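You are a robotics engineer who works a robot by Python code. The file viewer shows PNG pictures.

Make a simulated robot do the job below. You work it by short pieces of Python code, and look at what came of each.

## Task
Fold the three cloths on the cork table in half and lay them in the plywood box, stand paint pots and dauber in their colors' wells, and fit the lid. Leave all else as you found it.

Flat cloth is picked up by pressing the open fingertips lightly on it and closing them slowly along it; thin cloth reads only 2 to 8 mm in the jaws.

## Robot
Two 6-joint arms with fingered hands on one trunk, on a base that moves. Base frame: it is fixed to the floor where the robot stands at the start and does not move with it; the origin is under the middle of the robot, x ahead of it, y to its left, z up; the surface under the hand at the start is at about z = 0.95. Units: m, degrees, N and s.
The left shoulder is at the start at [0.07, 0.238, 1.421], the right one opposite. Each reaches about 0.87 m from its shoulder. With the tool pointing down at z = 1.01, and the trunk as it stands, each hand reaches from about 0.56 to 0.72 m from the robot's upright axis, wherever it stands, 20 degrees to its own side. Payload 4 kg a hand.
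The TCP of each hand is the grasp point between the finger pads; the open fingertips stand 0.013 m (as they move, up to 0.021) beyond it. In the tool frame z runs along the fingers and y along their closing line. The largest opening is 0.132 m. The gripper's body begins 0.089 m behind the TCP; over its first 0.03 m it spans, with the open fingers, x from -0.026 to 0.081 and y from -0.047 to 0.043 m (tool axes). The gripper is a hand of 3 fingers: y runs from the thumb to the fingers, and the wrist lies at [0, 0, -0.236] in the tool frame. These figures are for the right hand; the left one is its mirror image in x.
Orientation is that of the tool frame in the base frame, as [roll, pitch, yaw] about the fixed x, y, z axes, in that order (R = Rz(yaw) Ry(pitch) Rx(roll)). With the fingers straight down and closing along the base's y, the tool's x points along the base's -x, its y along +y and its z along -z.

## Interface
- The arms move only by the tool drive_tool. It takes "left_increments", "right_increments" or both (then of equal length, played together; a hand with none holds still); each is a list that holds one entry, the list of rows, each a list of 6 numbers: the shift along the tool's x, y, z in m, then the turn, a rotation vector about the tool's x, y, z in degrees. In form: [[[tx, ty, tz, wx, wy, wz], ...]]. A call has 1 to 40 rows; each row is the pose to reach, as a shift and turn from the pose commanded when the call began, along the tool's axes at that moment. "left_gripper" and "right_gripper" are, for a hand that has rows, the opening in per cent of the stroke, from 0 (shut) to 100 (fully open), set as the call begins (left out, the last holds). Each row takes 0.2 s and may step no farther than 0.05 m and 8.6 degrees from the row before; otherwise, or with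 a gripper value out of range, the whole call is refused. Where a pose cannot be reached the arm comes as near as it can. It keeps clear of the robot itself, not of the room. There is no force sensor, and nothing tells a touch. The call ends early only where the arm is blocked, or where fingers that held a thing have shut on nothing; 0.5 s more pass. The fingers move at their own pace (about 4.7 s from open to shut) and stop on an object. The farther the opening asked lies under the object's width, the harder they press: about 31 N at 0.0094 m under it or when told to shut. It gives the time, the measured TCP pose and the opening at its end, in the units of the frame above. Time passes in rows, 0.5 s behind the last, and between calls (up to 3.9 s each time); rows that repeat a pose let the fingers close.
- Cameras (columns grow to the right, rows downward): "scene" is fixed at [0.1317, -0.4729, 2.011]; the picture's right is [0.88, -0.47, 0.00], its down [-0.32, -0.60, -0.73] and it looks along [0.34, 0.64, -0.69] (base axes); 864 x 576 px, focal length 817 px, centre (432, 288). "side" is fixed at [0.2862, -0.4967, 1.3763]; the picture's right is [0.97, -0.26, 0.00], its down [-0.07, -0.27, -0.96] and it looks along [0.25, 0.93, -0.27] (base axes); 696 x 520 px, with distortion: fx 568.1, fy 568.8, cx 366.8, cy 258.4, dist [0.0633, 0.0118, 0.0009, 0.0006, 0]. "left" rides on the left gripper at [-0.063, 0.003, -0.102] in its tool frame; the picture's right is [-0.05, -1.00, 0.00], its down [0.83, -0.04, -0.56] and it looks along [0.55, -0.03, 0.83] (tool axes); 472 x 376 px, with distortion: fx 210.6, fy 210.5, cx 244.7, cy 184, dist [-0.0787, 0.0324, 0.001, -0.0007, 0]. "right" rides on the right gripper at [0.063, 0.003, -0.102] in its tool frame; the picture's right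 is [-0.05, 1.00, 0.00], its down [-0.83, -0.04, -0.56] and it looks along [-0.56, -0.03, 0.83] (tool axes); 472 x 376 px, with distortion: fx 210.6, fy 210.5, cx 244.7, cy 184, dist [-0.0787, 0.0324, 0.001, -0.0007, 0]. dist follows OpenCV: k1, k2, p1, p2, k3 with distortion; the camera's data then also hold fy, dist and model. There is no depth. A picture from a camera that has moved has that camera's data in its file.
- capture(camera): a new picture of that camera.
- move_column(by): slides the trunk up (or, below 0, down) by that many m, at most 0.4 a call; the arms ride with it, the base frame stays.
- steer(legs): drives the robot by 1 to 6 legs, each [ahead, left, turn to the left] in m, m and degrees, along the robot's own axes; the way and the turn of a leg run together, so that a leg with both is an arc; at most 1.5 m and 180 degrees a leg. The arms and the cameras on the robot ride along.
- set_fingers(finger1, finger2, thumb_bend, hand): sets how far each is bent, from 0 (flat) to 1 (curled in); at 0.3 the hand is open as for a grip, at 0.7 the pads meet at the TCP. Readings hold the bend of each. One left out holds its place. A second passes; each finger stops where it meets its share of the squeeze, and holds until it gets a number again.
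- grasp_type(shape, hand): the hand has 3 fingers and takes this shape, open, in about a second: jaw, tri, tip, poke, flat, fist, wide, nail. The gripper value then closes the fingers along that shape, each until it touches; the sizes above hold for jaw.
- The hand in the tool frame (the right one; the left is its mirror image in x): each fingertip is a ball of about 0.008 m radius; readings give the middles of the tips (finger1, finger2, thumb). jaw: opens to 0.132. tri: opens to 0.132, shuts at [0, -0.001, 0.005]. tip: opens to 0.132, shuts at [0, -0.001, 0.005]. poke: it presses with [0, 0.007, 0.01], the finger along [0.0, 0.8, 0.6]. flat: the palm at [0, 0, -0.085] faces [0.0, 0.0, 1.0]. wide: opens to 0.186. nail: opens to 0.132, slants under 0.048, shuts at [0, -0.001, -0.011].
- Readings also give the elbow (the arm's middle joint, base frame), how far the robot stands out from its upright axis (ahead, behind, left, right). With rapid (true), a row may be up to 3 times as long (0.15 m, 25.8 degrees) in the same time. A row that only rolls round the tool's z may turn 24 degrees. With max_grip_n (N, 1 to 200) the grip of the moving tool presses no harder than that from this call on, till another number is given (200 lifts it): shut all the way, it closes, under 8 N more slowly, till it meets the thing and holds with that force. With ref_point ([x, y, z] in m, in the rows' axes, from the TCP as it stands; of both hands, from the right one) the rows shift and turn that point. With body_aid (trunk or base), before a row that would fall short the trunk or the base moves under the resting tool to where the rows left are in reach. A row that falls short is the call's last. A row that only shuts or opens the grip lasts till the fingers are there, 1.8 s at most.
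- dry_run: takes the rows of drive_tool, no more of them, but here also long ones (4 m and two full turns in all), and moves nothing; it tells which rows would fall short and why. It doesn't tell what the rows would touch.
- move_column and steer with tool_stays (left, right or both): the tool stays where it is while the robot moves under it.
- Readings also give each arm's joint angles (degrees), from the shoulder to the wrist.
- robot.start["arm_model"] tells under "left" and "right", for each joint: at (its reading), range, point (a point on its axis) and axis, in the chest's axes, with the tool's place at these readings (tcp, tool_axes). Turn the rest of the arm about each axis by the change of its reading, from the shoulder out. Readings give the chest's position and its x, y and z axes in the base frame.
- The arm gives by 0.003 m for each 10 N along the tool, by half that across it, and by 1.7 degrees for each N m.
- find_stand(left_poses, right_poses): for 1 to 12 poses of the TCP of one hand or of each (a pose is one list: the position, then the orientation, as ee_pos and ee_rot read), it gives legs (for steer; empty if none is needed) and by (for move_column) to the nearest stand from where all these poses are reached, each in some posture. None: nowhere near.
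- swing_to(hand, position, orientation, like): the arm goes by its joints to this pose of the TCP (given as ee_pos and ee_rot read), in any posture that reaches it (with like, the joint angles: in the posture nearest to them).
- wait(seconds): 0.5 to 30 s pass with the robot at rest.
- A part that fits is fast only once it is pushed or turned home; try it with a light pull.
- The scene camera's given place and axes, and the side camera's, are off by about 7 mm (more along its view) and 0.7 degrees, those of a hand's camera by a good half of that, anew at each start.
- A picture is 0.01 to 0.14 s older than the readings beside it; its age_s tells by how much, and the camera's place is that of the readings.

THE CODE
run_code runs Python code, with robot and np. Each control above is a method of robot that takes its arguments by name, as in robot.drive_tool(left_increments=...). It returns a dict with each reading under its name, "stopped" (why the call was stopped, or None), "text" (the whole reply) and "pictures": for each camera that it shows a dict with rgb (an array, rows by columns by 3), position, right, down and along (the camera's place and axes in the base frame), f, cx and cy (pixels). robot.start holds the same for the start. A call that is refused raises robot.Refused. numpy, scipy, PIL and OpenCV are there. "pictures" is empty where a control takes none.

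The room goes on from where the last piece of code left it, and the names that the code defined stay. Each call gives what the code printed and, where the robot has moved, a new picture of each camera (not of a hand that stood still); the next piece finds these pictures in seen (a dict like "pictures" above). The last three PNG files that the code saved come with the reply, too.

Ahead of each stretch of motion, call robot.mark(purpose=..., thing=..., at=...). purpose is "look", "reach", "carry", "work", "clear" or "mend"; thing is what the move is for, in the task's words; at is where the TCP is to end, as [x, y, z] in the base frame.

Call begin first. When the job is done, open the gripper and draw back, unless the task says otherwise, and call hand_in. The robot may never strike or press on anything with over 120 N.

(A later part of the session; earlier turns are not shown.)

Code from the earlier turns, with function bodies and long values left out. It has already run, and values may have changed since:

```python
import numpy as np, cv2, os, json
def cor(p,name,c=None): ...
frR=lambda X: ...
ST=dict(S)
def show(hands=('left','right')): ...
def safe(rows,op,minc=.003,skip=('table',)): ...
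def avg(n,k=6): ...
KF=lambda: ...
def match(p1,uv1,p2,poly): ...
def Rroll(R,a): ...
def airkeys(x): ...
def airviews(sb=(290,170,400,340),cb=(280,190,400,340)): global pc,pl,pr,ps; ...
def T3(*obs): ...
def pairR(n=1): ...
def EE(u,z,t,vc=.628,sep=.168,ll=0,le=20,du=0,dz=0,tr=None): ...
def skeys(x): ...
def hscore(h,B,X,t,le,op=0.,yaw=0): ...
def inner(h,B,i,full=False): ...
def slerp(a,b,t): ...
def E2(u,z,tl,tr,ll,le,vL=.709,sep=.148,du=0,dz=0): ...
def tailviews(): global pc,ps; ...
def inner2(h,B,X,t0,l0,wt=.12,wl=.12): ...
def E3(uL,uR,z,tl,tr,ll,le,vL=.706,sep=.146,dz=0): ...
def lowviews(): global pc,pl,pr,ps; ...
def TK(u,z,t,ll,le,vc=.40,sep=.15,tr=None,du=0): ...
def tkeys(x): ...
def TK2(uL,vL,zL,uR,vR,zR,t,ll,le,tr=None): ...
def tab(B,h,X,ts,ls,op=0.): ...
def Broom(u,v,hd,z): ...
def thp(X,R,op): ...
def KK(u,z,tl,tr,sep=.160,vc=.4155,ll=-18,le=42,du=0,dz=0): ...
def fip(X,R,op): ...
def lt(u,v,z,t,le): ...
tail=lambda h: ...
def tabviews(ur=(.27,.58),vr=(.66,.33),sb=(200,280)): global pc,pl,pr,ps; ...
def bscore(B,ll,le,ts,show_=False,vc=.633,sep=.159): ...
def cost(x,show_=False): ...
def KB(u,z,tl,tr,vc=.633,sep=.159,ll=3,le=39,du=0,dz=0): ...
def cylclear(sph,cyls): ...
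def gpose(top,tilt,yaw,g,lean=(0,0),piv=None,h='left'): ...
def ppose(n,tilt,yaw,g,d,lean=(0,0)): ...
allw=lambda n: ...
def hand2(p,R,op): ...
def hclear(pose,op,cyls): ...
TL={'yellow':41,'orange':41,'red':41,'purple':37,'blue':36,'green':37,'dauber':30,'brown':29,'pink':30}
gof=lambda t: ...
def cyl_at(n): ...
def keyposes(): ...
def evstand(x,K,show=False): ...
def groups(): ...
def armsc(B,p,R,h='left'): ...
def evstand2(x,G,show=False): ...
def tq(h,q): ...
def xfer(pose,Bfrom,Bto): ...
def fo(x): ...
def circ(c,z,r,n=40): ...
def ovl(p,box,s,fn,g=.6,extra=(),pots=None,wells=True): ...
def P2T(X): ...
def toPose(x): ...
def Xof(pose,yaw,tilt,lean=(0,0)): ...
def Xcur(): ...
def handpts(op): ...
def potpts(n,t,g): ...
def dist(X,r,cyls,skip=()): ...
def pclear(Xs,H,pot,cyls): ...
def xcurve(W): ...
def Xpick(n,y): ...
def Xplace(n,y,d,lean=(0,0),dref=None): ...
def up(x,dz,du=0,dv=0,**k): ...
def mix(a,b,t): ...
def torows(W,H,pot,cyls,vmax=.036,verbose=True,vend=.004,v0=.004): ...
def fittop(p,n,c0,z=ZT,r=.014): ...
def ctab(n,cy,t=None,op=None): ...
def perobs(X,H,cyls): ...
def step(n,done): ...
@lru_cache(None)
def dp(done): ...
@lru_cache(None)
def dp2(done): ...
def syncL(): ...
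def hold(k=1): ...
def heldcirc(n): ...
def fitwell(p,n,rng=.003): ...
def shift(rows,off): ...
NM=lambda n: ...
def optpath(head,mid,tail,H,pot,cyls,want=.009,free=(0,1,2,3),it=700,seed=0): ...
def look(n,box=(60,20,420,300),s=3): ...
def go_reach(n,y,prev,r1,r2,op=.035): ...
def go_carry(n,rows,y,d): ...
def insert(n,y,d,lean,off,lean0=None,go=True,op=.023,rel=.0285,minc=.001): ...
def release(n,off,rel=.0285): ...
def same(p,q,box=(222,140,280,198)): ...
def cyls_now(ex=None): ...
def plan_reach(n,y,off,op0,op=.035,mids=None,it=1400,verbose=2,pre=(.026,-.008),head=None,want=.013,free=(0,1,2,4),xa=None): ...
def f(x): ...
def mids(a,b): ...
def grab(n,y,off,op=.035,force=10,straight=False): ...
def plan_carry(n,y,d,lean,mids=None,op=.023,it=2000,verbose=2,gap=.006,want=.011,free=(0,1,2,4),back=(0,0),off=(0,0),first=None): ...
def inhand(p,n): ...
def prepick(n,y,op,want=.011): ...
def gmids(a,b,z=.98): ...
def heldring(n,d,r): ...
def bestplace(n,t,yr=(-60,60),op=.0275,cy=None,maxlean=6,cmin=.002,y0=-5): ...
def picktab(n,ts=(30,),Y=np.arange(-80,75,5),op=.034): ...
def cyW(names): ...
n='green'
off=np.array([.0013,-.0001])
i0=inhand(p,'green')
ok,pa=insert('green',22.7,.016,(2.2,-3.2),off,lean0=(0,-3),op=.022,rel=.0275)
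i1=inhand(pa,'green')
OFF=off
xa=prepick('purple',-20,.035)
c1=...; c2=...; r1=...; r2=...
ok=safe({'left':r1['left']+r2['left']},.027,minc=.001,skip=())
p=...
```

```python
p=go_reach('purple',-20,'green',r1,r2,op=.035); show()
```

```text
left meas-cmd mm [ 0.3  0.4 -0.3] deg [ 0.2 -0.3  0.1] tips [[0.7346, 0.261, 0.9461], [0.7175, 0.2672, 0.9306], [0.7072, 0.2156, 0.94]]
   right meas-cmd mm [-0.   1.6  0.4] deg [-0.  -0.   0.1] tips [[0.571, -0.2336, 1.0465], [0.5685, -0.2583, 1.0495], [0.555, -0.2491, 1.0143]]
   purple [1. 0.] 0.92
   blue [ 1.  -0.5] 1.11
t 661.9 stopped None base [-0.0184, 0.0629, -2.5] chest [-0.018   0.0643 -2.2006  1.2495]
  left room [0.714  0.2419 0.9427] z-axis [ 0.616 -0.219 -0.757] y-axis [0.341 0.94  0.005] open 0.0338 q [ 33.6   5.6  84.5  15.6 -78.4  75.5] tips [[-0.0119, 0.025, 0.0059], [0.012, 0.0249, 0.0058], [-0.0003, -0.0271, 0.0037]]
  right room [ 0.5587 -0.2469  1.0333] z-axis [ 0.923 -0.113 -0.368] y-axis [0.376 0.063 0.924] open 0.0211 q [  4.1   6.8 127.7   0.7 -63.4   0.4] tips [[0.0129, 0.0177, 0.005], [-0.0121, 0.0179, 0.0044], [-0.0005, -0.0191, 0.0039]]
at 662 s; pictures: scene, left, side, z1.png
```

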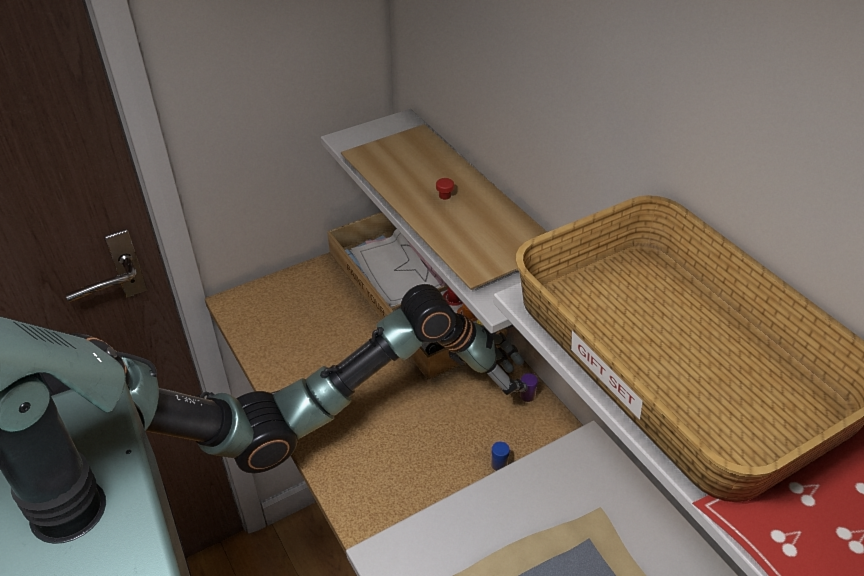

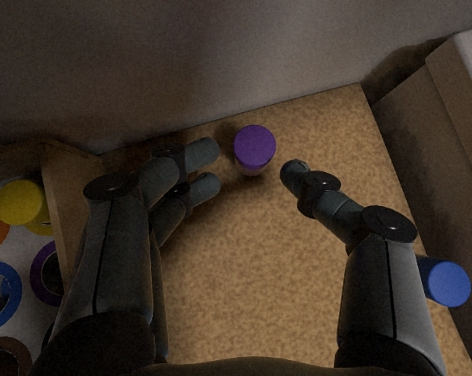

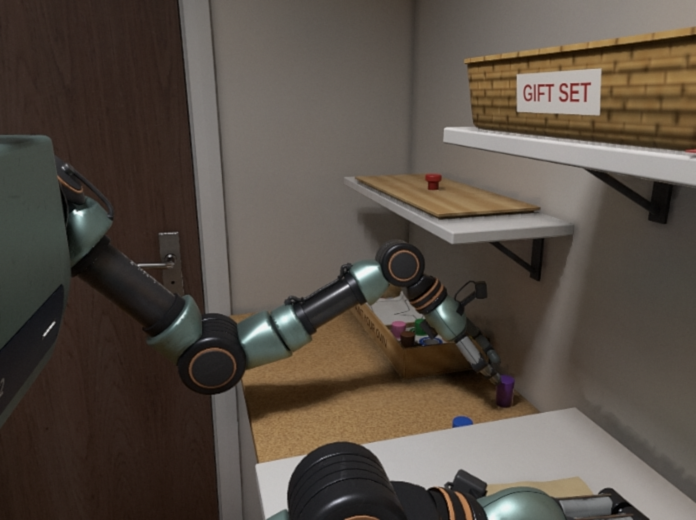

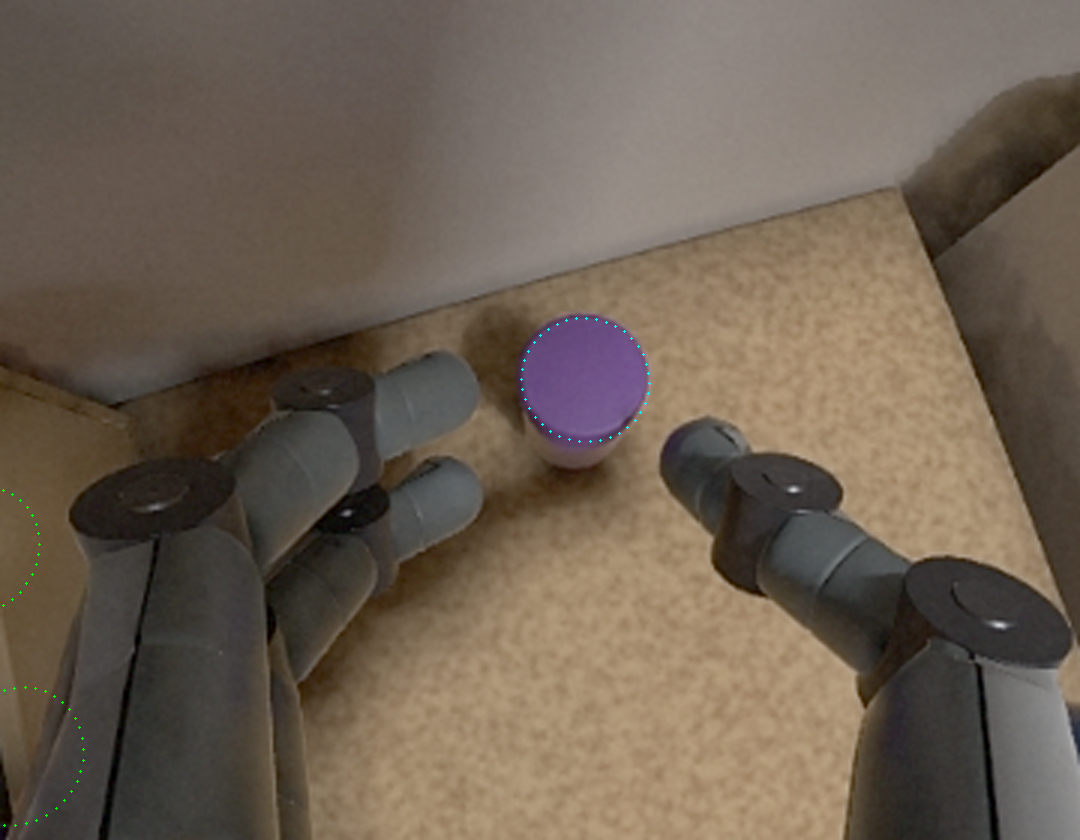

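```python
OFF=np.array([.001,0]); n='purple'
if grab('purple',-20,OFF,op=.0338,straight=True) and .020<ST['left_opening']<.0245:
    m=[np.r_[.705,.27,.958,-22,44,0,0],np.r_[.688,.345,.995,-26,45,-1,1],np.r_[.685,.385,.985,-32,43,-3,3]]
    W,rows,c=plan_carry('purple',-42,.016,(-4,4),mids=m,off=OFF,it=2800,want=.011,gap=.007,free=(0,1,2,3,4))
    ok=safe(rows,.023,minc=.004,skip=())
    if ok and c>.005:
        p,off=go_carry('purple',rows,-50,.016); print(off)
        s=cor(avg('scene',8),'scene'); ovl(s,(420,295,500,365),10,'z2.png',extra=heldcirc(n),pots=[],wells=True,g=.5)
```

```text
4 rows; min 0.0036 purple lagged 0.0036 purple
    [0.7172 0.2394 0.9371] [-20.   40.6  -0.1  -0.2] 0.0067 purple
    [0.7226 0.2362 0.9301] [-20.   40.4  -0.   -0.1] 0.0042 purple
    [0.7271 0.2335 0.9242] [-20.   40.1  -0.   -0.1] 0.0036 purple
    [0.7302 0.2316 0.9202] [-20.  40.  -0.  -0.] 0.0039 purple
  rows 4 {'left': [(0.0179, 'table', 'tip', 3), (19.4, 3, array([ 36.,   4.,  77.,  14., -74.,  74.]))]} between (0.336, 'sh', 'sh', 0)
   left meas-cmd mm [-0.  -0.1 -0. ] deg [-0.1  0.1  0.1] tips [[0.7489, 0.2438, 0.9242], [0.7325, 0.25, 0.9076], [0.7269, 0.2113, 0.9168]]
   right meas-cmd mm [0.1 1.5 0.4] deg [0. 0. 0.] tips [[0.5711, -0.2337, 1.0465], [0.5685, -0.2584, 1.0495], [0.5551, -0.2492, 1.0143]]
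opening 0.0213
14 rows; min 0.0058 pot:plate lagged 0.0061 pot:plate
    [0.7301 0.2315 0.9286] [-19.9  40.    0.1   0.1] 0.0227 back
    [0.7242 0.241  0.9415] [-19.5  41.5   0.    0.1] 0.0164 shelf
    [0.7151 0.2569 0.9536] [-18.9  43.5   0.    0. ] 0.0122 shelf
    [0.7076 0.2726 0.9635] [-18.6  44.9   0.    0. ] 0.0119 shelf
    [0.702  0.2888 0.9721] [-19.1  45.5  -0.1   0.1] 0.0111 shelf
    [0.6974 0.3052 0.9796] [-20.2  45.9  -0.2   0.2] 0.0111 shelf
    [0.693  0.3225 0.9865] [-21.8  46.3  -0.4   0.4] 0.0117 shelf
    [0.6889 0.3409 0.9921] [-23.9  46.6  -0.7   0.7] 0.0112 pot:bright
    [0.6856 0.3606 0.9938] [-26.9  46.6  -1.2   1.2] 0.0125 pot:bright
    [0.6835 0.3781 0.9888] [-30.7  45.2  -2.4   2.4] 0.0111 pot:bright
    [0.6831 0.3841 0.9814] [-34.5  43.6  -3.2   3.2] 0.0106 shelf
    [0.6836 0.386  0.9703] [-38.1  42.   -3.7   3.7] 0.0111 shelf
    [0.6845 0.3867 0.9604] [-40.7  40.7  -3.9   3.9] 0.0106 bright
    [0.6851 0.3868 0.955 ] [-42.  40.  -4.   4.] 0.0058 pot:plate
  rows 14 {'left': [(0.0067, 'bright', 'tip', 13), (19.6, 0, array([ 36.,   4.,  78.,  14., -75.,  75.]))]} between (0.336, 'sh', 'sh', 0)
   left meas-cmd mm [ 0.4 -0.   0.4] deg [ 0.1  0.1 -0. ] tips [[0.7063, 0.3918, 0.9606], [0.6946, 0.4025, 0.9423], [0.6742, 0.3694, 0.9524]]
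   right meas-cmd mm [0.1 2.3 0.5] deg [-0.1  0.   0.1] tips [[0.5711, -0.2328, 1.0466], [0.5686, -0.2576, 1.0496], [0.5552, -0.2484, 1.0144]]
opening 0.0213
   pink 0.5 -0.5 (0.022, 0.38)
   green 3.0 3.0 (0.0235, 0.34)
   red -0.5 0.0 (0.0235, 0.41)
   brown 0.5 2.0 (0.0235, 1.35)
   blue 1.0 2.0 (0.0235, 0.93)
   orange -3.0 -3.0 (0.0235, 0.3)
   dauber 0.0 2.0 (0.0235, 1.1)
   yellow 3.0 -0.5 (0.0235, 0.34)
[0.0003 0.002 ]
at 668 s; pictures: scene, left, side, z1.png, z2.png
```

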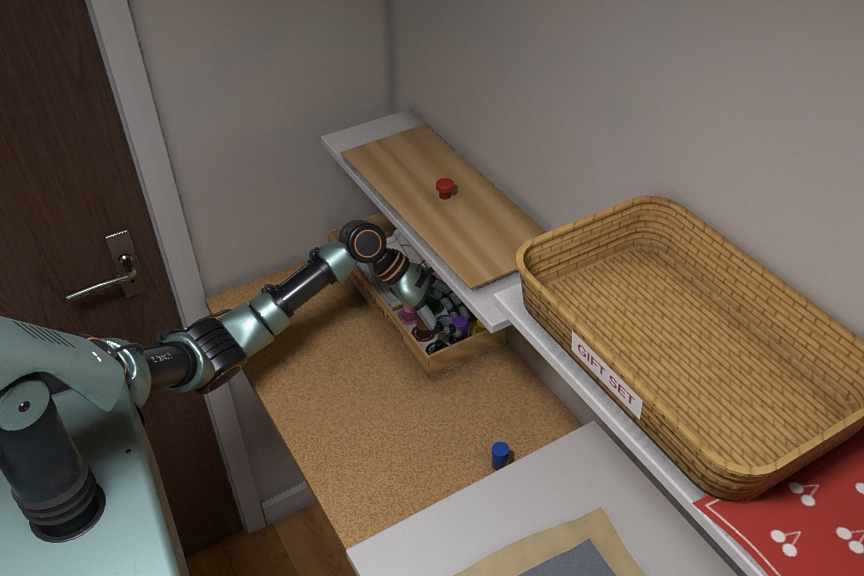

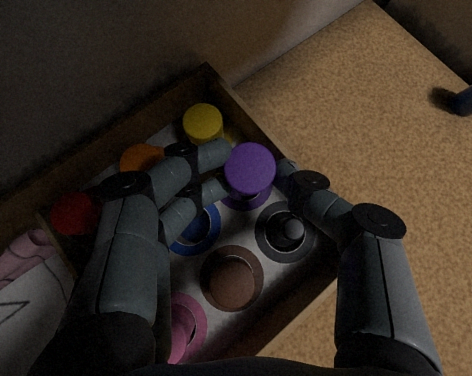

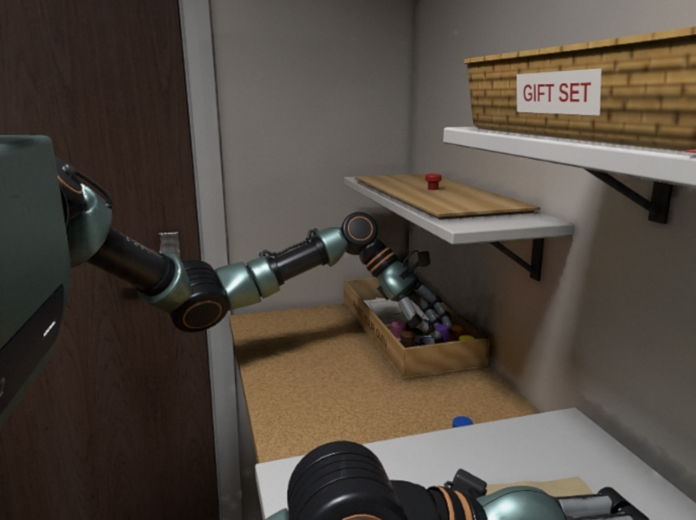

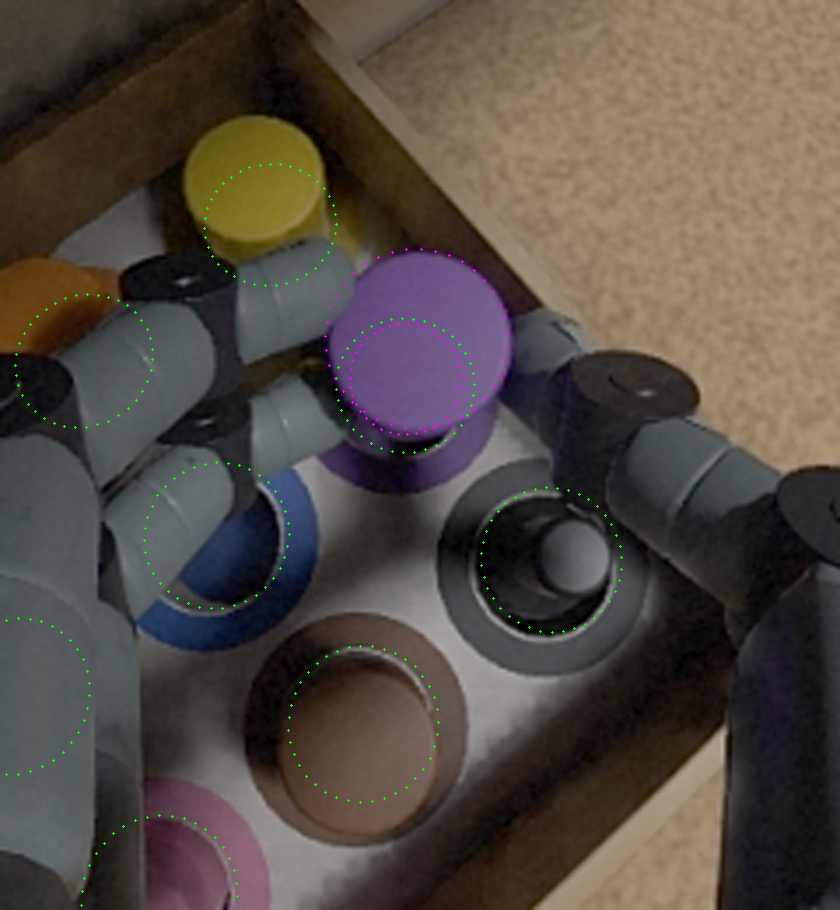

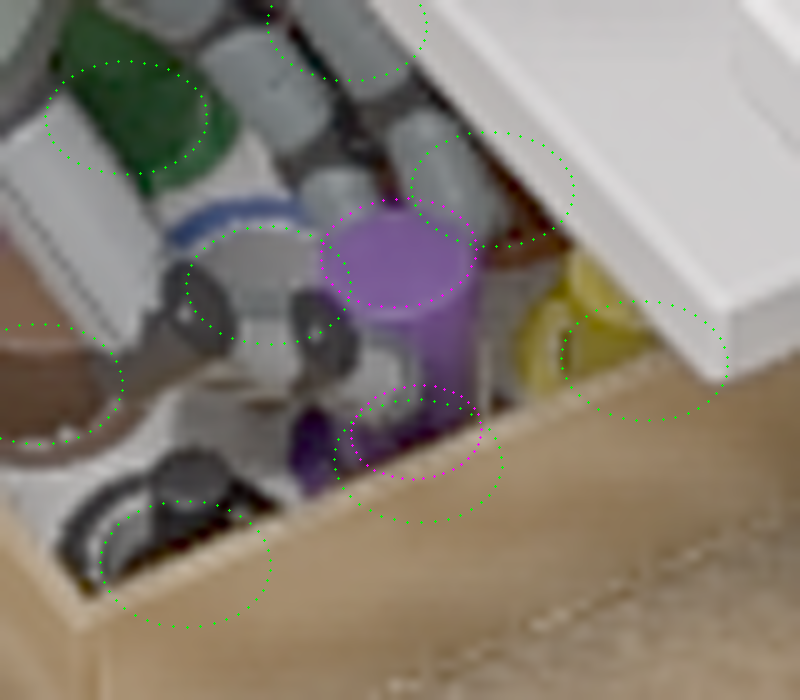

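```python
off=np.array([.0004,.002]); i0=inhand(p,'purple')
x=bestplace('purple',40,yr=(-56,-44),maxlean=4,y0=-48,cmin=.0024); print(x)
ok,pa=insert('purple',float(x[0]),float(min(x[3],.016)),(float(x[1]),float(x[2])),off,lean0=(-3.5,3.5),op=.022,rel=.0275,minc=.0015)
if pa is not None:
    i1=inhand(pa,'purple'); print(ok,i0,i1)
    if ok and np.abs(i0-i1).max()<2.1: release('purple',off,rel=.0275)
OFF=off
```

```text
[-51.5233  -0.1455  -0.1301   0.0161]
8 rows; min 0.0025 plate lagged 0.0028 plate
    [0.6851 0.3851 0.9553] [-43.6  44.6  -0.5   0.9] 0.0066 bright
    [0.6852 0.3856 0.9551] [-45.6  43.4  -1.4   1.7] 0.0071 bright
    [0.6853 0.386  0.9545] [-47.6  42.3  -2.2   2.4] 0.0074 bright
    [0.6855 0.3863 0.9537] [-49.5  41.2  -2.9   3. ] 0.0076 bright
    [0.6859 0.3865 0.9517] [-51.4  40.1  -3.5   3.5] 0.0073 bright
    [0.6871 0.3854 0.9456] [-51.5  40.   -2.3   2.2] 0.0055 bright
    [0.688  0.3844 0.9383] [-51.5  40.   -1.    0.8] 0.0046 bright
    [0.6885 0.3839 0.9325] [-51.5  40.   -0.1  -0.1] 0.0025 plate
open (array([0.0025]), ['plate'])
  rows 8 {'left': [(0.0015, 'plate', 'tip', 7), (30.8, 7, array([ 40.,  30.,  62.,  58., -84.,  32.]))]} between (0.336, 'sh', 'sh', 0)
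dev [ 0.2  0.2 -0.4] opening 0.0213
True [1. 1.] [1. 1.]
opening 0.0255
at 671 s; pictures: scene, left, side, z1.png, z2.png
```

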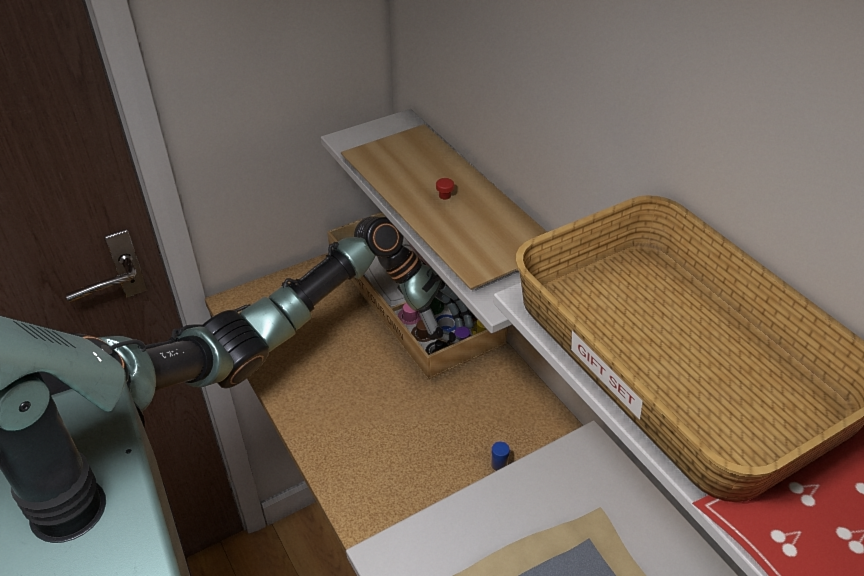

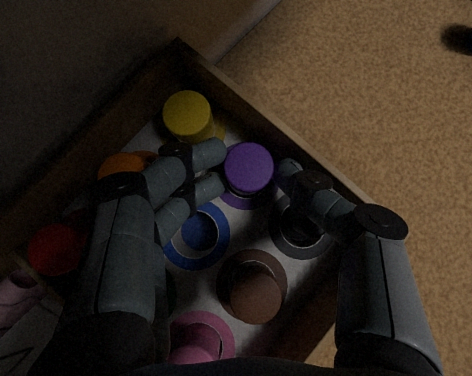

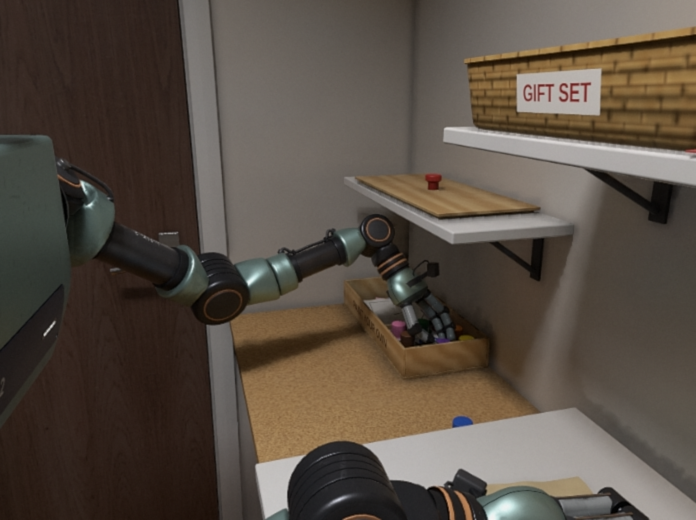

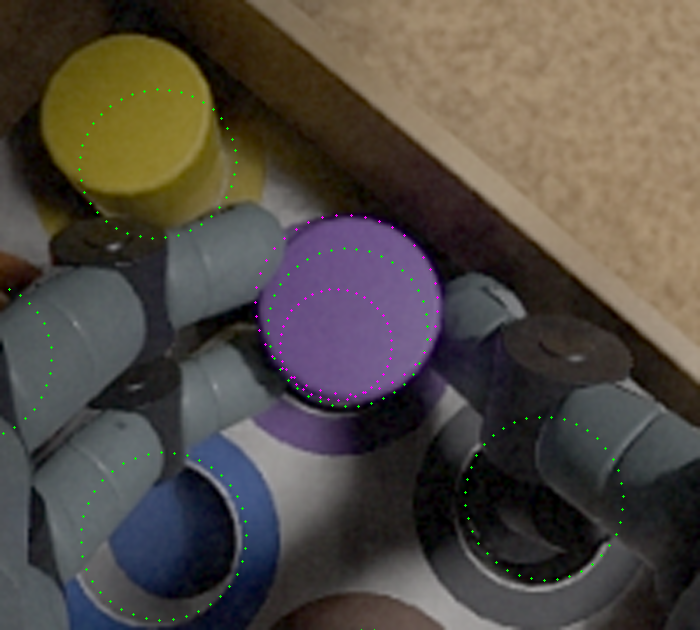

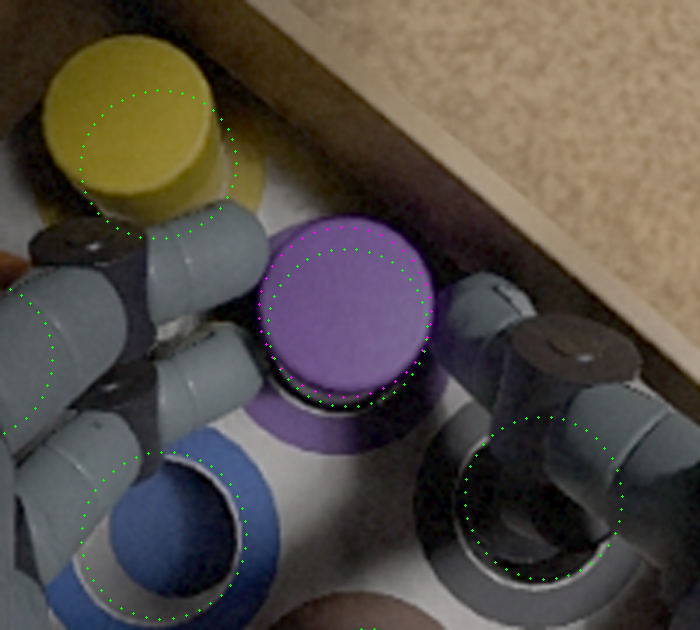

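```python
TL['blue']=39
for yr in ((-50,-35),(-35,-15),(-15,5)):
    x=bestplace('blue',39,yr=yr,maxlean=4,y0=-40); print(x,pclear(np.array([Xplace('blue',x[0],d,(x[1],x[2]),x[3]) for d in(-.03,-.007,.005,x[3])]),handpts(.0275),None,cyls_now('blue')))
xa=prepick('blue',-43,.035)
r1,c1,r2,c2=plan_reach('blue',-43,OFF,.026,op=.035,head=lambda x:up(x,.034,-.010,.008,tilt=x[4]+5),xa=xa,mids=lambda a,b:[np.r_[.655,.33,.98,-49,44,0,0],np.r_[.62,.21,.967,-45,42,0,0]],verbose=2,want=.013)
ok=safe({'left':r1['left']+r2['left']},.027,minc=.001,skip=())
if ok and c1>-.0025 and c2>.007: p=go_reach('blue',-43,'purple',r1,r2,op=.035); show()
```

```text
[-49.8526  -3.5439  -1.7406   0.007 ] (array([-0.0249, -0.002 ,  0.0035,  0.002 ]), ['shelf', 'shelf', 'greenW', 'greenW'])
[-15.0189  -0.2075  -3.9941   0.0104] (array([-0.0036,  0.0081,  0.0049,  0.002 ]), ['shelf', 'shelf', 'greenW', 'greenW'])
[-5.0033  0.1711 -1.5839  0.0174] (array([0.0015, 0.0118, 0.0055, 0.002 ]), ['shelf', 'purpleW', 'purpleW', 'plate'])
prepick [-0.0086  0.0112  0.0243  2.1277] [0.0045 0.0043 0.0043 0.0047 0.0048 0.0055 0.0069 0.0088 0.0111]
6 rows; min -0.0004 purpleW lagged -0.0004 purpleW
    [0.6865 0.3863 0.9374] [-51.7  40.3   0.    0. ] 0.0001 purpleW
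    [0.6844 0.3884 0.9427] [-51.7  40.7   0.    0. ] 0.0016 purpleW
    [0.6824 0.3903 0.9486] [-51.7  41.3   0.    0. ] 0.0037 purpleW
    [0.6803 0.3915 0.9567] [-51.7  42.5   0.    0. ] 0.0039 shelf
    [0.6791 0.392  0.9624] [-51.7  43.8   0.    0. ] 0.0018 shelf
    [0.6786 0.3922 0.9666] [-51.7  45.1   0.    0. ] 0.001 shelf
13 rows; min 0.001 shelf lagged 0.001 shelf
    [0.6763 0.3857 0.9682] [-51.4  46.    0.    0. ] 0.0023 shelf
    [0.6739 0.3786 0.9697] [-51.1  47.    0.    0. ] 0.0041 shelf
    [0.6702 0.3683 0.9715] [-50.6  48.    0.    0. ] 0.0071 shelf
    [0.6644 0.3521 0.9734] [-50.   49.2   0.    0. ] 0.0124 shelf
    [0.6575 0.3327 0.9744] [-49.2  49.8   0.    0. ] 0.0112 bright
    [0.6496 0.3115 0.9743] [-48.5  49.7   0.    0. ] 0.0188 bright
    [0.6379 0.2818 0.9727] [-47.6  48.5   0.    0. ] 0.0318 shelf
    [0.6249 0.2485 0.97  ] [-46.6  46.6   0.    0. ] 0.0398 shelf
    [0.6132 0.2161 0.9663] [-45.5  44.6   0.    0. ] 0.0474 shelf
    [0.6058 0.1893 0.9615] [-44.6  43.2   0.    0. ] 0.029 blue
    [0.6012 0.1696 0.9548] [-43.8  42.1   0.    0. ] 0.0179 blue
    [0.5988 0.1569 0.9486] [-43.3  41.5   0.    0. ] 0.0126 blue
    [0.598  0.1505 0.9448] [-43.   41.1   0.    0. ] 0.0111 blue
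  rows 19 {'left': [(0.0029, 'shelf', 'wrist', 4), (9.6, 18, array([ 21.,  -2., 106.,  23., -92.,  60.]))]} between (0.2958, 'finger', 'cam', 18)
at 671 s; pictures: scene, side
```

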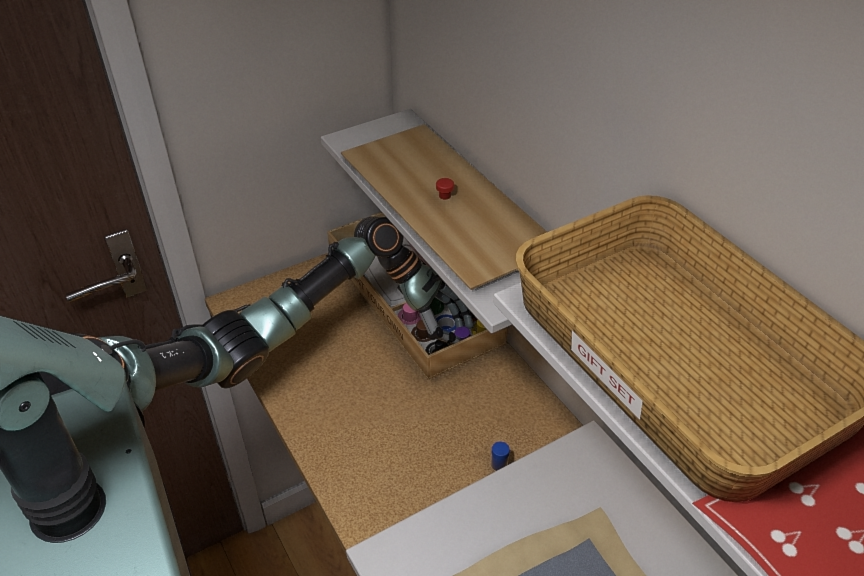

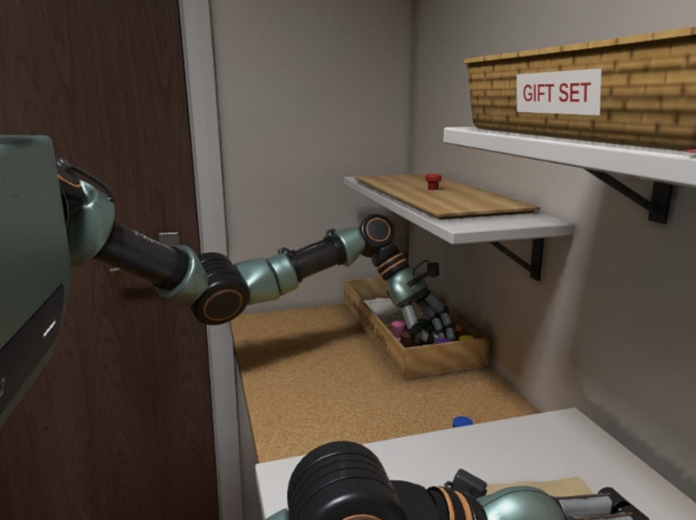

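```python
TL['blue']=41
def plan_reach(n,y,off,op0,op=.035,mids=None,it=1400,verbose=2,head=None,want=.013,free=(0,1,2,4),xa=None):
    cy=cyls_now(); x0=Xcur(); x0[:2]-=off; H0=handpts(op0); H=handpts(op)
    x2=head(x0); x1=mix(x0,x2,.35); x1[:2]=mix(x0,x2,.15)[:2]
    W1=optpath([x0],[x1],[x2],H0,None,cy,want=.008,it=400,free=(0,1,2,4))
    r1,c1=torows(W1,H0,None,cy,verbose=verbose,vend=.008)
    W2=optpath([x2],mids(x2,xa),[xa],H,None,cy,want=want,it=it,free=free); r2,c2=torows(W2,H,None,cy,verbose=verbose,v0=.008)
    k=len(r2['left']); r2={'left':[(p_+frR(np.r_[off*(1-(i+1)/k),0]),R_) for i,(p_,R_) in enumerate(r2['left'])]}
    return shift(r1,off),c1,r2,c2
xa=prepick('blue',-43,.035)
r1,c1,r2,c2=plan_reach('blue',-43,OFF,.026,op=.035,head=lambda x:up(x,.033,-.007,.005,tilt=48.5,yaw=-47),xa=xa,mids=lambda a,b:[np.r_[.655,.33,.978,-46,49,0,0],np.r_[.615,.21,.966,-44,45,0,0]],verbose=2,want=.013)
ok=safe({'left':r1['left']+r2['left']},.027,minc=.001,skip=())
if ok and c1>-.0025 and c2>.007: p=go_reach('blue',-43,'purple',r1,r2,op=.035); show()
```

```text
prepick [-0.0062  0.0078  0.0259  0.1203] [0.0045 0.0043 0.0044 0.0048 0.0048 0.0055 0.0069 0.0089 0.0113]
6 rows; min -0.0003 purpleW lagged -0.0003 purpleW
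    [0.6865 0.3861 0.9381] [-51.5  40.5   0.    0. ] 0.0005 purpleW
    [0.6843 0.3881 0.9442] [-51.2  41.2   0.    0. ] 0.002 purpleW
    [0.6824 0.3897 0.9506] [-50.6  42.3   0.    0. ] 0.0034 purpleW
    [0.6817 0.3902 0.9576] [-49.6  44.1   0.    0. ] 0.0065 purpleW
    [0.6816 0.3899 0.963 ] [-48.2  46.6   0.    0. ] 0.0092 shelf
    [0.6816 0.3892 0.9656] [-47.   48.5   0.    0. ] 0.0115 purpleW
12 rows; min 0.0113 blue lagged 0.0113 blue
    [0.6765 0.3799 0.9703] [-46.7  49.1   0.    0. ] 0.013 shelf
    [0.6685 0.3625 0.9752] [-46.3  49.5   0.    0. ] 0.0145 shelf
    [0.6592 0.3407 0.9765] [-45.9  49.5   0.    0. ] 0.0138 bright
    [0.6516 0.321  0.9758] [-45.6  49.1   0.    0. ] 0.0146 bright
    [0.6423 0.2956 0.9743] [-45.3  48.1   0.    0. ] 0.0266 bright
    [0.6315 0.2646 0.9719] [-45.   46.7   0.    0. ] 0.0367 shelf
    [0.6212 0.2332 0.9688] [-44.6  45.2   0.    0. ] 0.0429 shelf
    [0.6126 0.2044 0.9652] [-44.2  43.8   0.    0. ] 0.0389 blue
    [0.6068 0.1811 0.9607] [-43.8  42.7   0.    0. ] 0.0242 blue
    [0.603  0.1639 0.9549] [-43.5  41.9   0.    0. ] 0.0165 blue
    [0.601  0.1528 0.9495] [-43.2  41.4   0.    0. ] 0.0125 blue
    [0.6003 0.1472 0.9459] [-43.   41.1   0.    0. ] 0.0113 blue
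  rows 18 {'left': [(0.0064, 'bright', 'tip', 0), (9.1, 17, array([ 21.,  -2., 105.,  22., -92.,  59.]))]} between (0.2929, 'finger', 'cam', 17)
   left meas-cmd mm [ 1.   0.  -0.9] deg [0.1 0.  0.2] tips [[0.6279, 0.1576, 0.9487], [0.6138, 0.1693, 0.9328], [0.5859, 0.1259, 0.942]]
   right meas-cmd mm [-0.   1.3  0.3] deg [-0.  -0.   0.1] tips [[0.571, -0.2339, 1.0464], [0.5684, -0.2586, 1.0494], [0.555, -0.2494, 1.0142]]
   blue [ 0.5 -0.5] 1.02
t 676.5 stopped None base [-0.0184, 0.0629, -2.5] chest [-0.0183  0.064  -2.2006  1.2495]
  left room [0.6014 0.1472 0.945 ] z-axis [ 0.482 -0.445 -0.755] y-axis [0.68  0.733 0.001] open 0.0343 q [ 21.4  -2.2 104.9  21.9 -91.8  59.4] tips [[-0.0118, 0.0256, 0.0054], [0.0125, 0.0246, 0.0053], [-0.0004, -0.0262, 0.0043]]
  right room [ 0.5586 -0.2472  1.0332] z-axis [ 0.923 -0.113 -0.368] y-axis [0.376 0.063 0.924] open 0.0211 q [  4.2   6.7 127.6   0.7 -63.3   0.4] tips [[0.0129, 0.0177, 0.005], [-0.0121, 0.0179, 0.0044], [-0.0005, -0.0191, 0.0039]]
at 677 s; pictures: scene, left, side, z1.png
```

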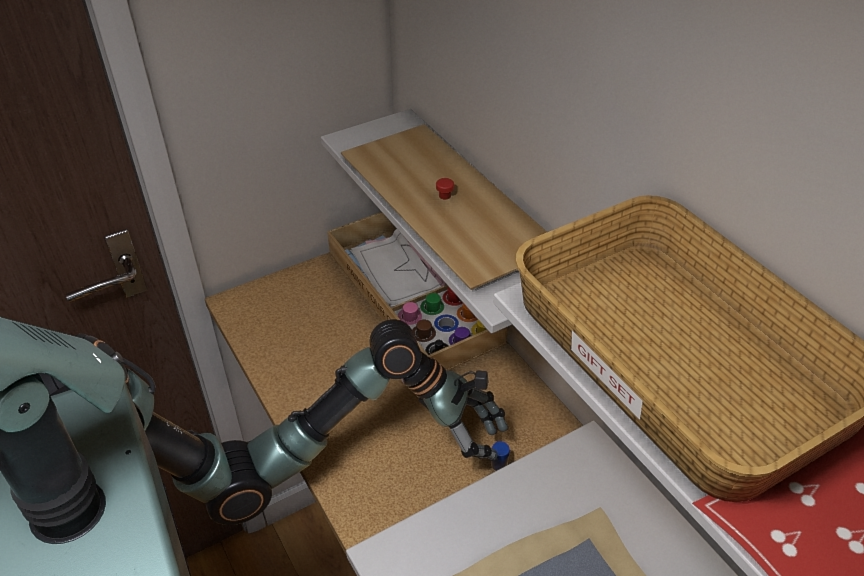

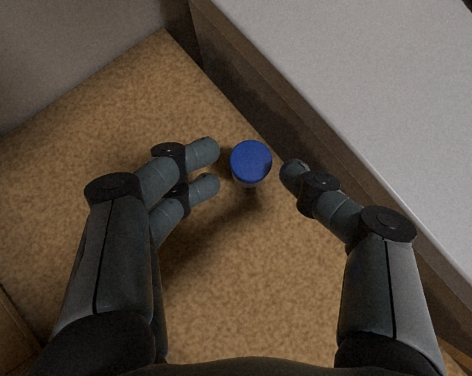

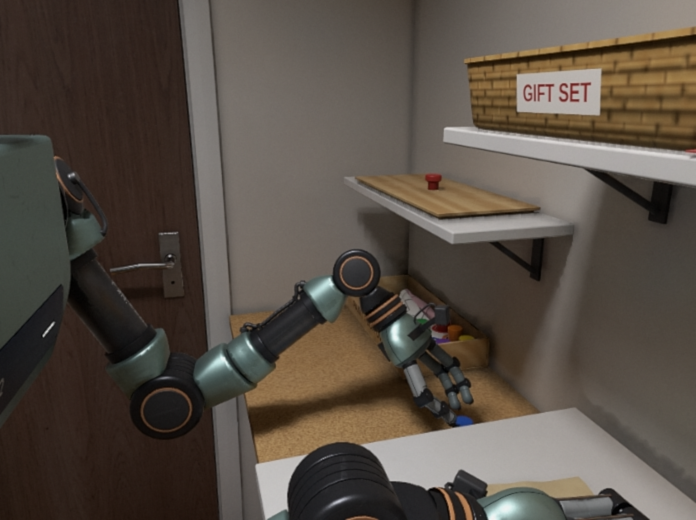

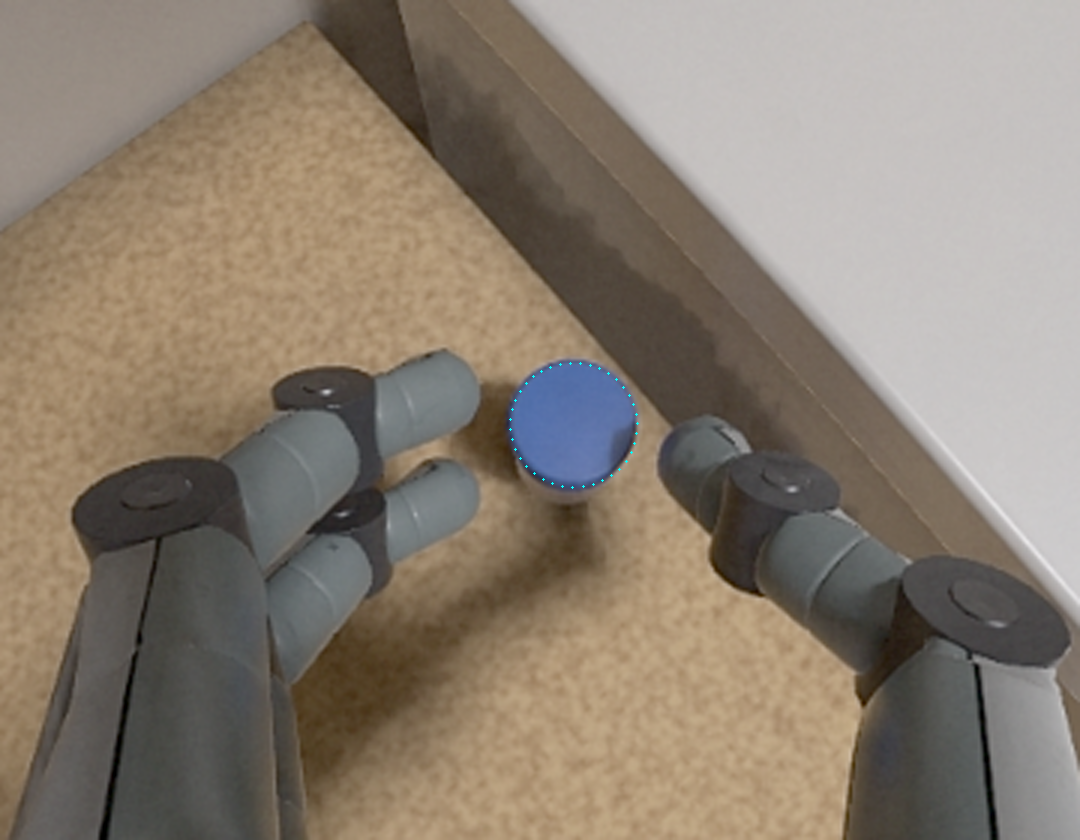

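```python
OFF=np.array([.0005,-.0005]); n='blue'
if grab('blue',-43,OFF,op=.0343,straight=True) and .020<ST['left_opening']<.0245:
    m=[np.r_[.622,.20,.965,-34,41,0,0],np.r_[.665,.345,.997,-15,42,0,0],np.r_[.683,.42,.992,-7,42,0,-1]]
    W,rows,c=plan_carry('blue',-5.5,.016,(-1,-1.5),mids=m,off=OFF,it=2800,want=.012,gap=.008,free=(0,1,2,4))
    ok=safe(rows,.023,minc=.004,skip=())
    if ok and c>.005:
        p,off=go_carry('blue',rows,-5.5,.016); print(off)
        s=cor(avg('scene',8),'scene'); ovl(s,(405,285,485,355),10,'z2.png',extra=heldcirc(n),pots=[],wells=True,g=.5)
```

```text
4 rows; min 0.004 blue lagged 0.004 blue
    [0.6023 0.1457 0.9389] [-42.9  41.   -0.   -0. ] 0.0058 blue
    [0.604  0.1432 0.9314] [-42.9  41.   -0.   -0. ] 0.0041 blue
    [0.6055 0.1409 0.9245] [-43.  41.  -0.  -0.] 0.004 blue
    [0.6065 0.1394 0.92  ] [-43.  41.  -0.  -0.] 0.0041 blue
  rows 4 {'left': [(0.0172, 'white', 'finger', 3), (7.6, 3, array([ 20.,  -4., 101.,  21., -88.,  57.]))]} between (0.2927, 'finger', 'cam', 0)
   left meas-cmd mm [-0.4  0.   0.4] deg [-0.  -0.1  0.2] tips [[0.6299, 0.1442, 0.924], [0.6145, 0.1557, 0.909], [0.5945, 0.1234, 0.9174]]
   right meas-cmd mm [0.1 1.3 0.3] deg [-0.  -0.   0.1] tips [[0.5711, -0.2339, 1.0464], [0.5685, -0.2586, 1.0494], [0.5551, -0.2494, 1.0142]]
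opening 0.0208
15 rows; min 0.0076 pot:plate lagged 0.008 pot:plate
    [0.6062 0.1395 0.9289] [-42.8  41.1  -0.1  -0.1] 0.0209 white
    [0.6088 0.1509 0.9419] [-40.9  41.   -0.   -0. ] 0.0313 white
    [0.614  0.1737 0.9557] [-37.3  40.7  -0.   -0. ] 0.0528 shelf
    [0.6209 0.2049 0.9681] [-32.8  40.6   0.    0. ] 0.0485 shelf
    [0.6276 0.2379 0.9765] [-28.8  40.7   0.    0. ] 0.0457 shelf
    [0.6342 0.2714 0.9832] [-25.   40.7   0.    0. ] 0.0432 shelf
    [0.6404 0.303  0.9884] [-21.5  40.7   0.    0. ] 0.0358 bright
    [0.6456 0.3285 0.9915] [-18.5  40.8   0.    0. ] 0.0156 pot:bright
    [0.6501 0.349  0.993 ] [-15.9  40.8   0.    0. ] 0.0125 pot:bright
    [0.6549 0.3693 0.9926] [-12.8  40.8   0.   -0.1] 0.012 pot:bright
    [0.6602 0.3915 0.9887] [-8.9 40.8  0.  -0.6] 0.0145 pot:purpleW
    [0.6674 0.4103 0.9822] [-6.7 40.8 -0.  -1.1] 0.012 pot:purpleW
    [0.6764 0.4234 0.9711] [-5.8 40.9 -0.4 -1.3] 0.0139 pot:brownW
    [0.6833 0.4303 0.9616] [-5.5 41.  -0.8 -1.5] 0.013 pot:plate
    [0.687  0.4333 0.9562] [-5.5 41.  -1.  -1.5] 0.0076 pot:plate
  rows 15 {'left': [(0.0204, 'white', 'finger', 0), (7.6, 0, array([ 21.,  -4., 102.,  20., -89.,  58.]))]} between (0.293, 'finger', 'cam', 0)
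   left meas-cmd mm [ 0.9  0.  -0.3] deg [ 0.   0.3 -0.3] tips [[0.7032, 0.4514, 0.9601], [0.6841, 0.4517, 0.9449], [0.6875, 0.4137, 0.9524]]
   right meas-cmd mm [-0.   2.2  0.6] deg [-0.1  0.   0.1] tips [[0.571, -0.2329, 1.0467], [0.5685, -0.2576, 1.0497], [0.555, -0.2485, 1.0145]]
opening 0.0203
   pink 0.5 -1.5 (0.022, 0.36)
   green -3.0 1.0 (0.0225, 0.3)
   red -1.5 -0.5 (0.0235, 0.78)
   brown 0.5 1.0 (0.023, 1.33)
   orange 1.0 1.0 (0.023, 0.7)
   dauber 0.0 2.5 (0.0225, 0.81)
   purple 0.5 0.5 (0.0235, 0.55)
   yellow 1.0 1.5 (0.0235, 0.5)
[0.0005 0.001 ]
at 683 s; pictures: scene, left, side, z1.png, z2.png
```

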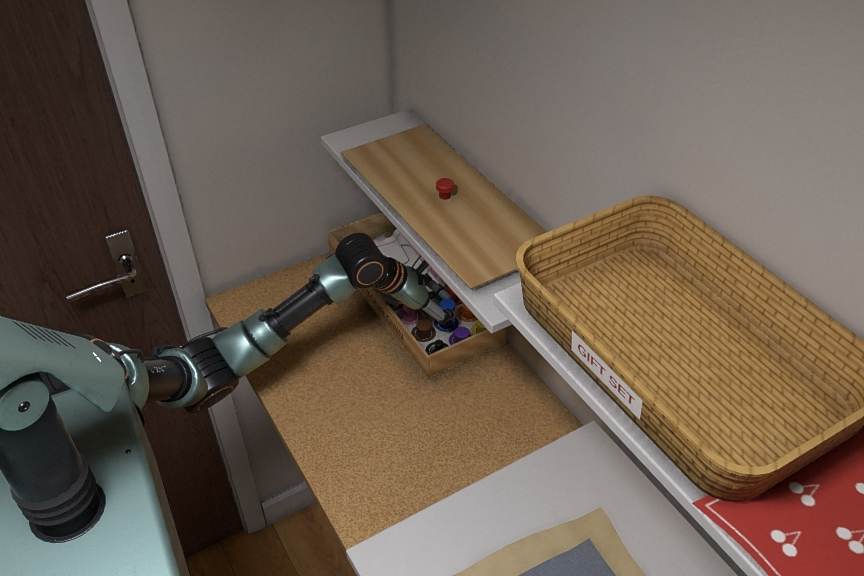

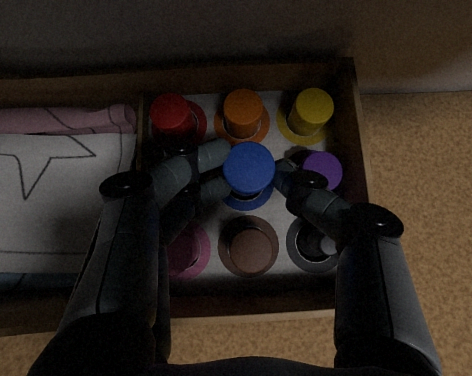

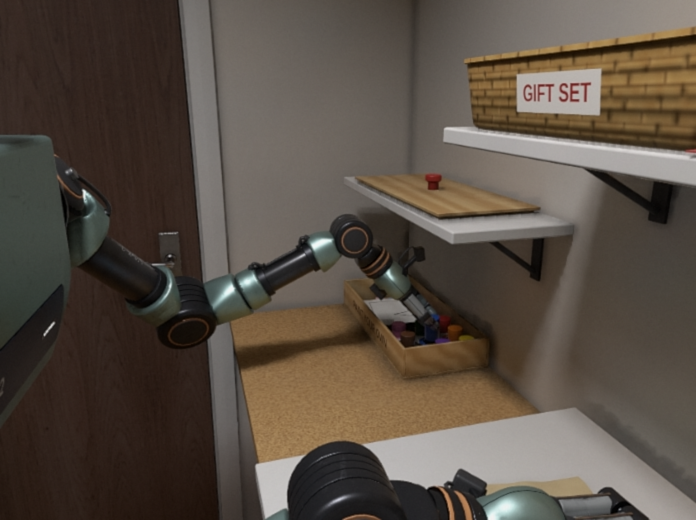

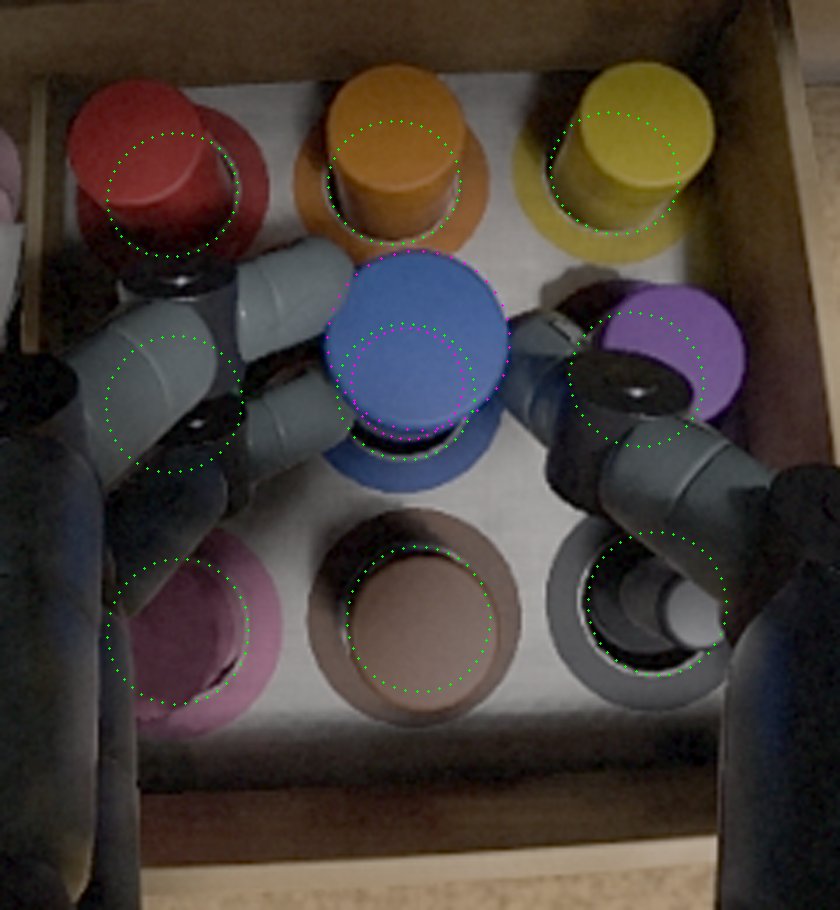

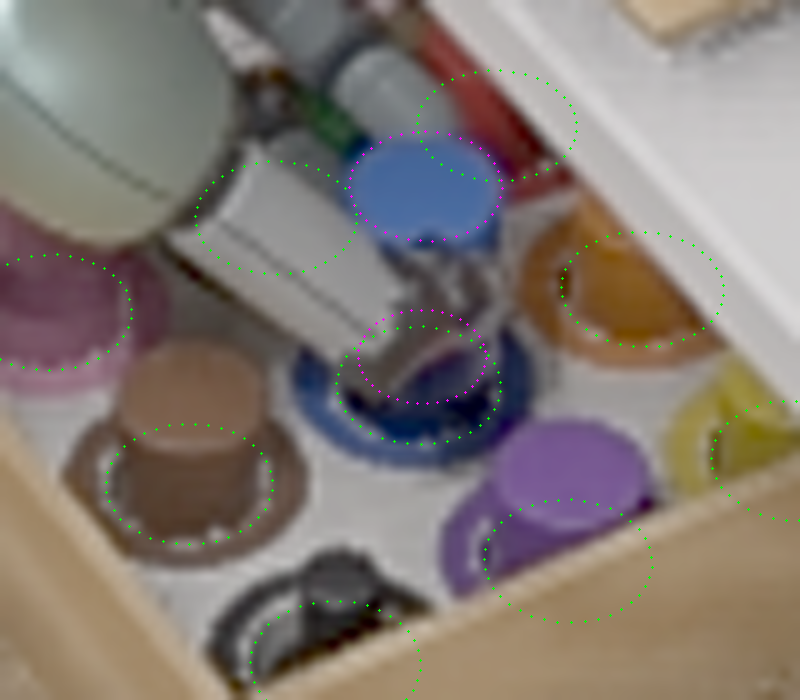

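```python
off=np.array([.0006,.0005]); i0=inhand(p,'blue')
ok,pa=insert('blue',-5.7,.016,(0,-2.2),off,lean0=(-1,-1.5),op=.021,rel=.0275,minc=.0015)
if pa is not None:
    i1=inhand(pa,'blue'); print(ok,i0,i1)
    if ok and np.abs(i0-i1).max()<2.1: release('blue',off,rel=.0275)
OFF=off
```

```text
3 rows; min 0.0028 plate lagged 0.0032 plate
    [0.6872 0.4334 0.9481] [-5.7 41.  -0.9 -1.6] 0.0105 purpleW
    [0.6877 0.4334 0.9385] [-5.7 41.  -0.3 -2. ] 0.0061 greenW
    [0.6878 0.4334 0.9323] [-5.7 41.  -0.  -2.2] 0.0028 plate
open (array([0.0025]), ['greenW'])
  rows 3 {'left': [(0.0018, 'plate', 'tip', 2), (41.8, 0, array([ 26.,  31.,  89.,  30., -73.,  88.]))]} between (0.336, 'sh', 'sh', 0)
dev [-0.5 -1.1  0. ] opening 0.02
True [-0.5 -0.5] [ 0.  -0.5]
opening 0.0265
at 685 s; pictures: scene, left, side, z1.png, z2.png
```

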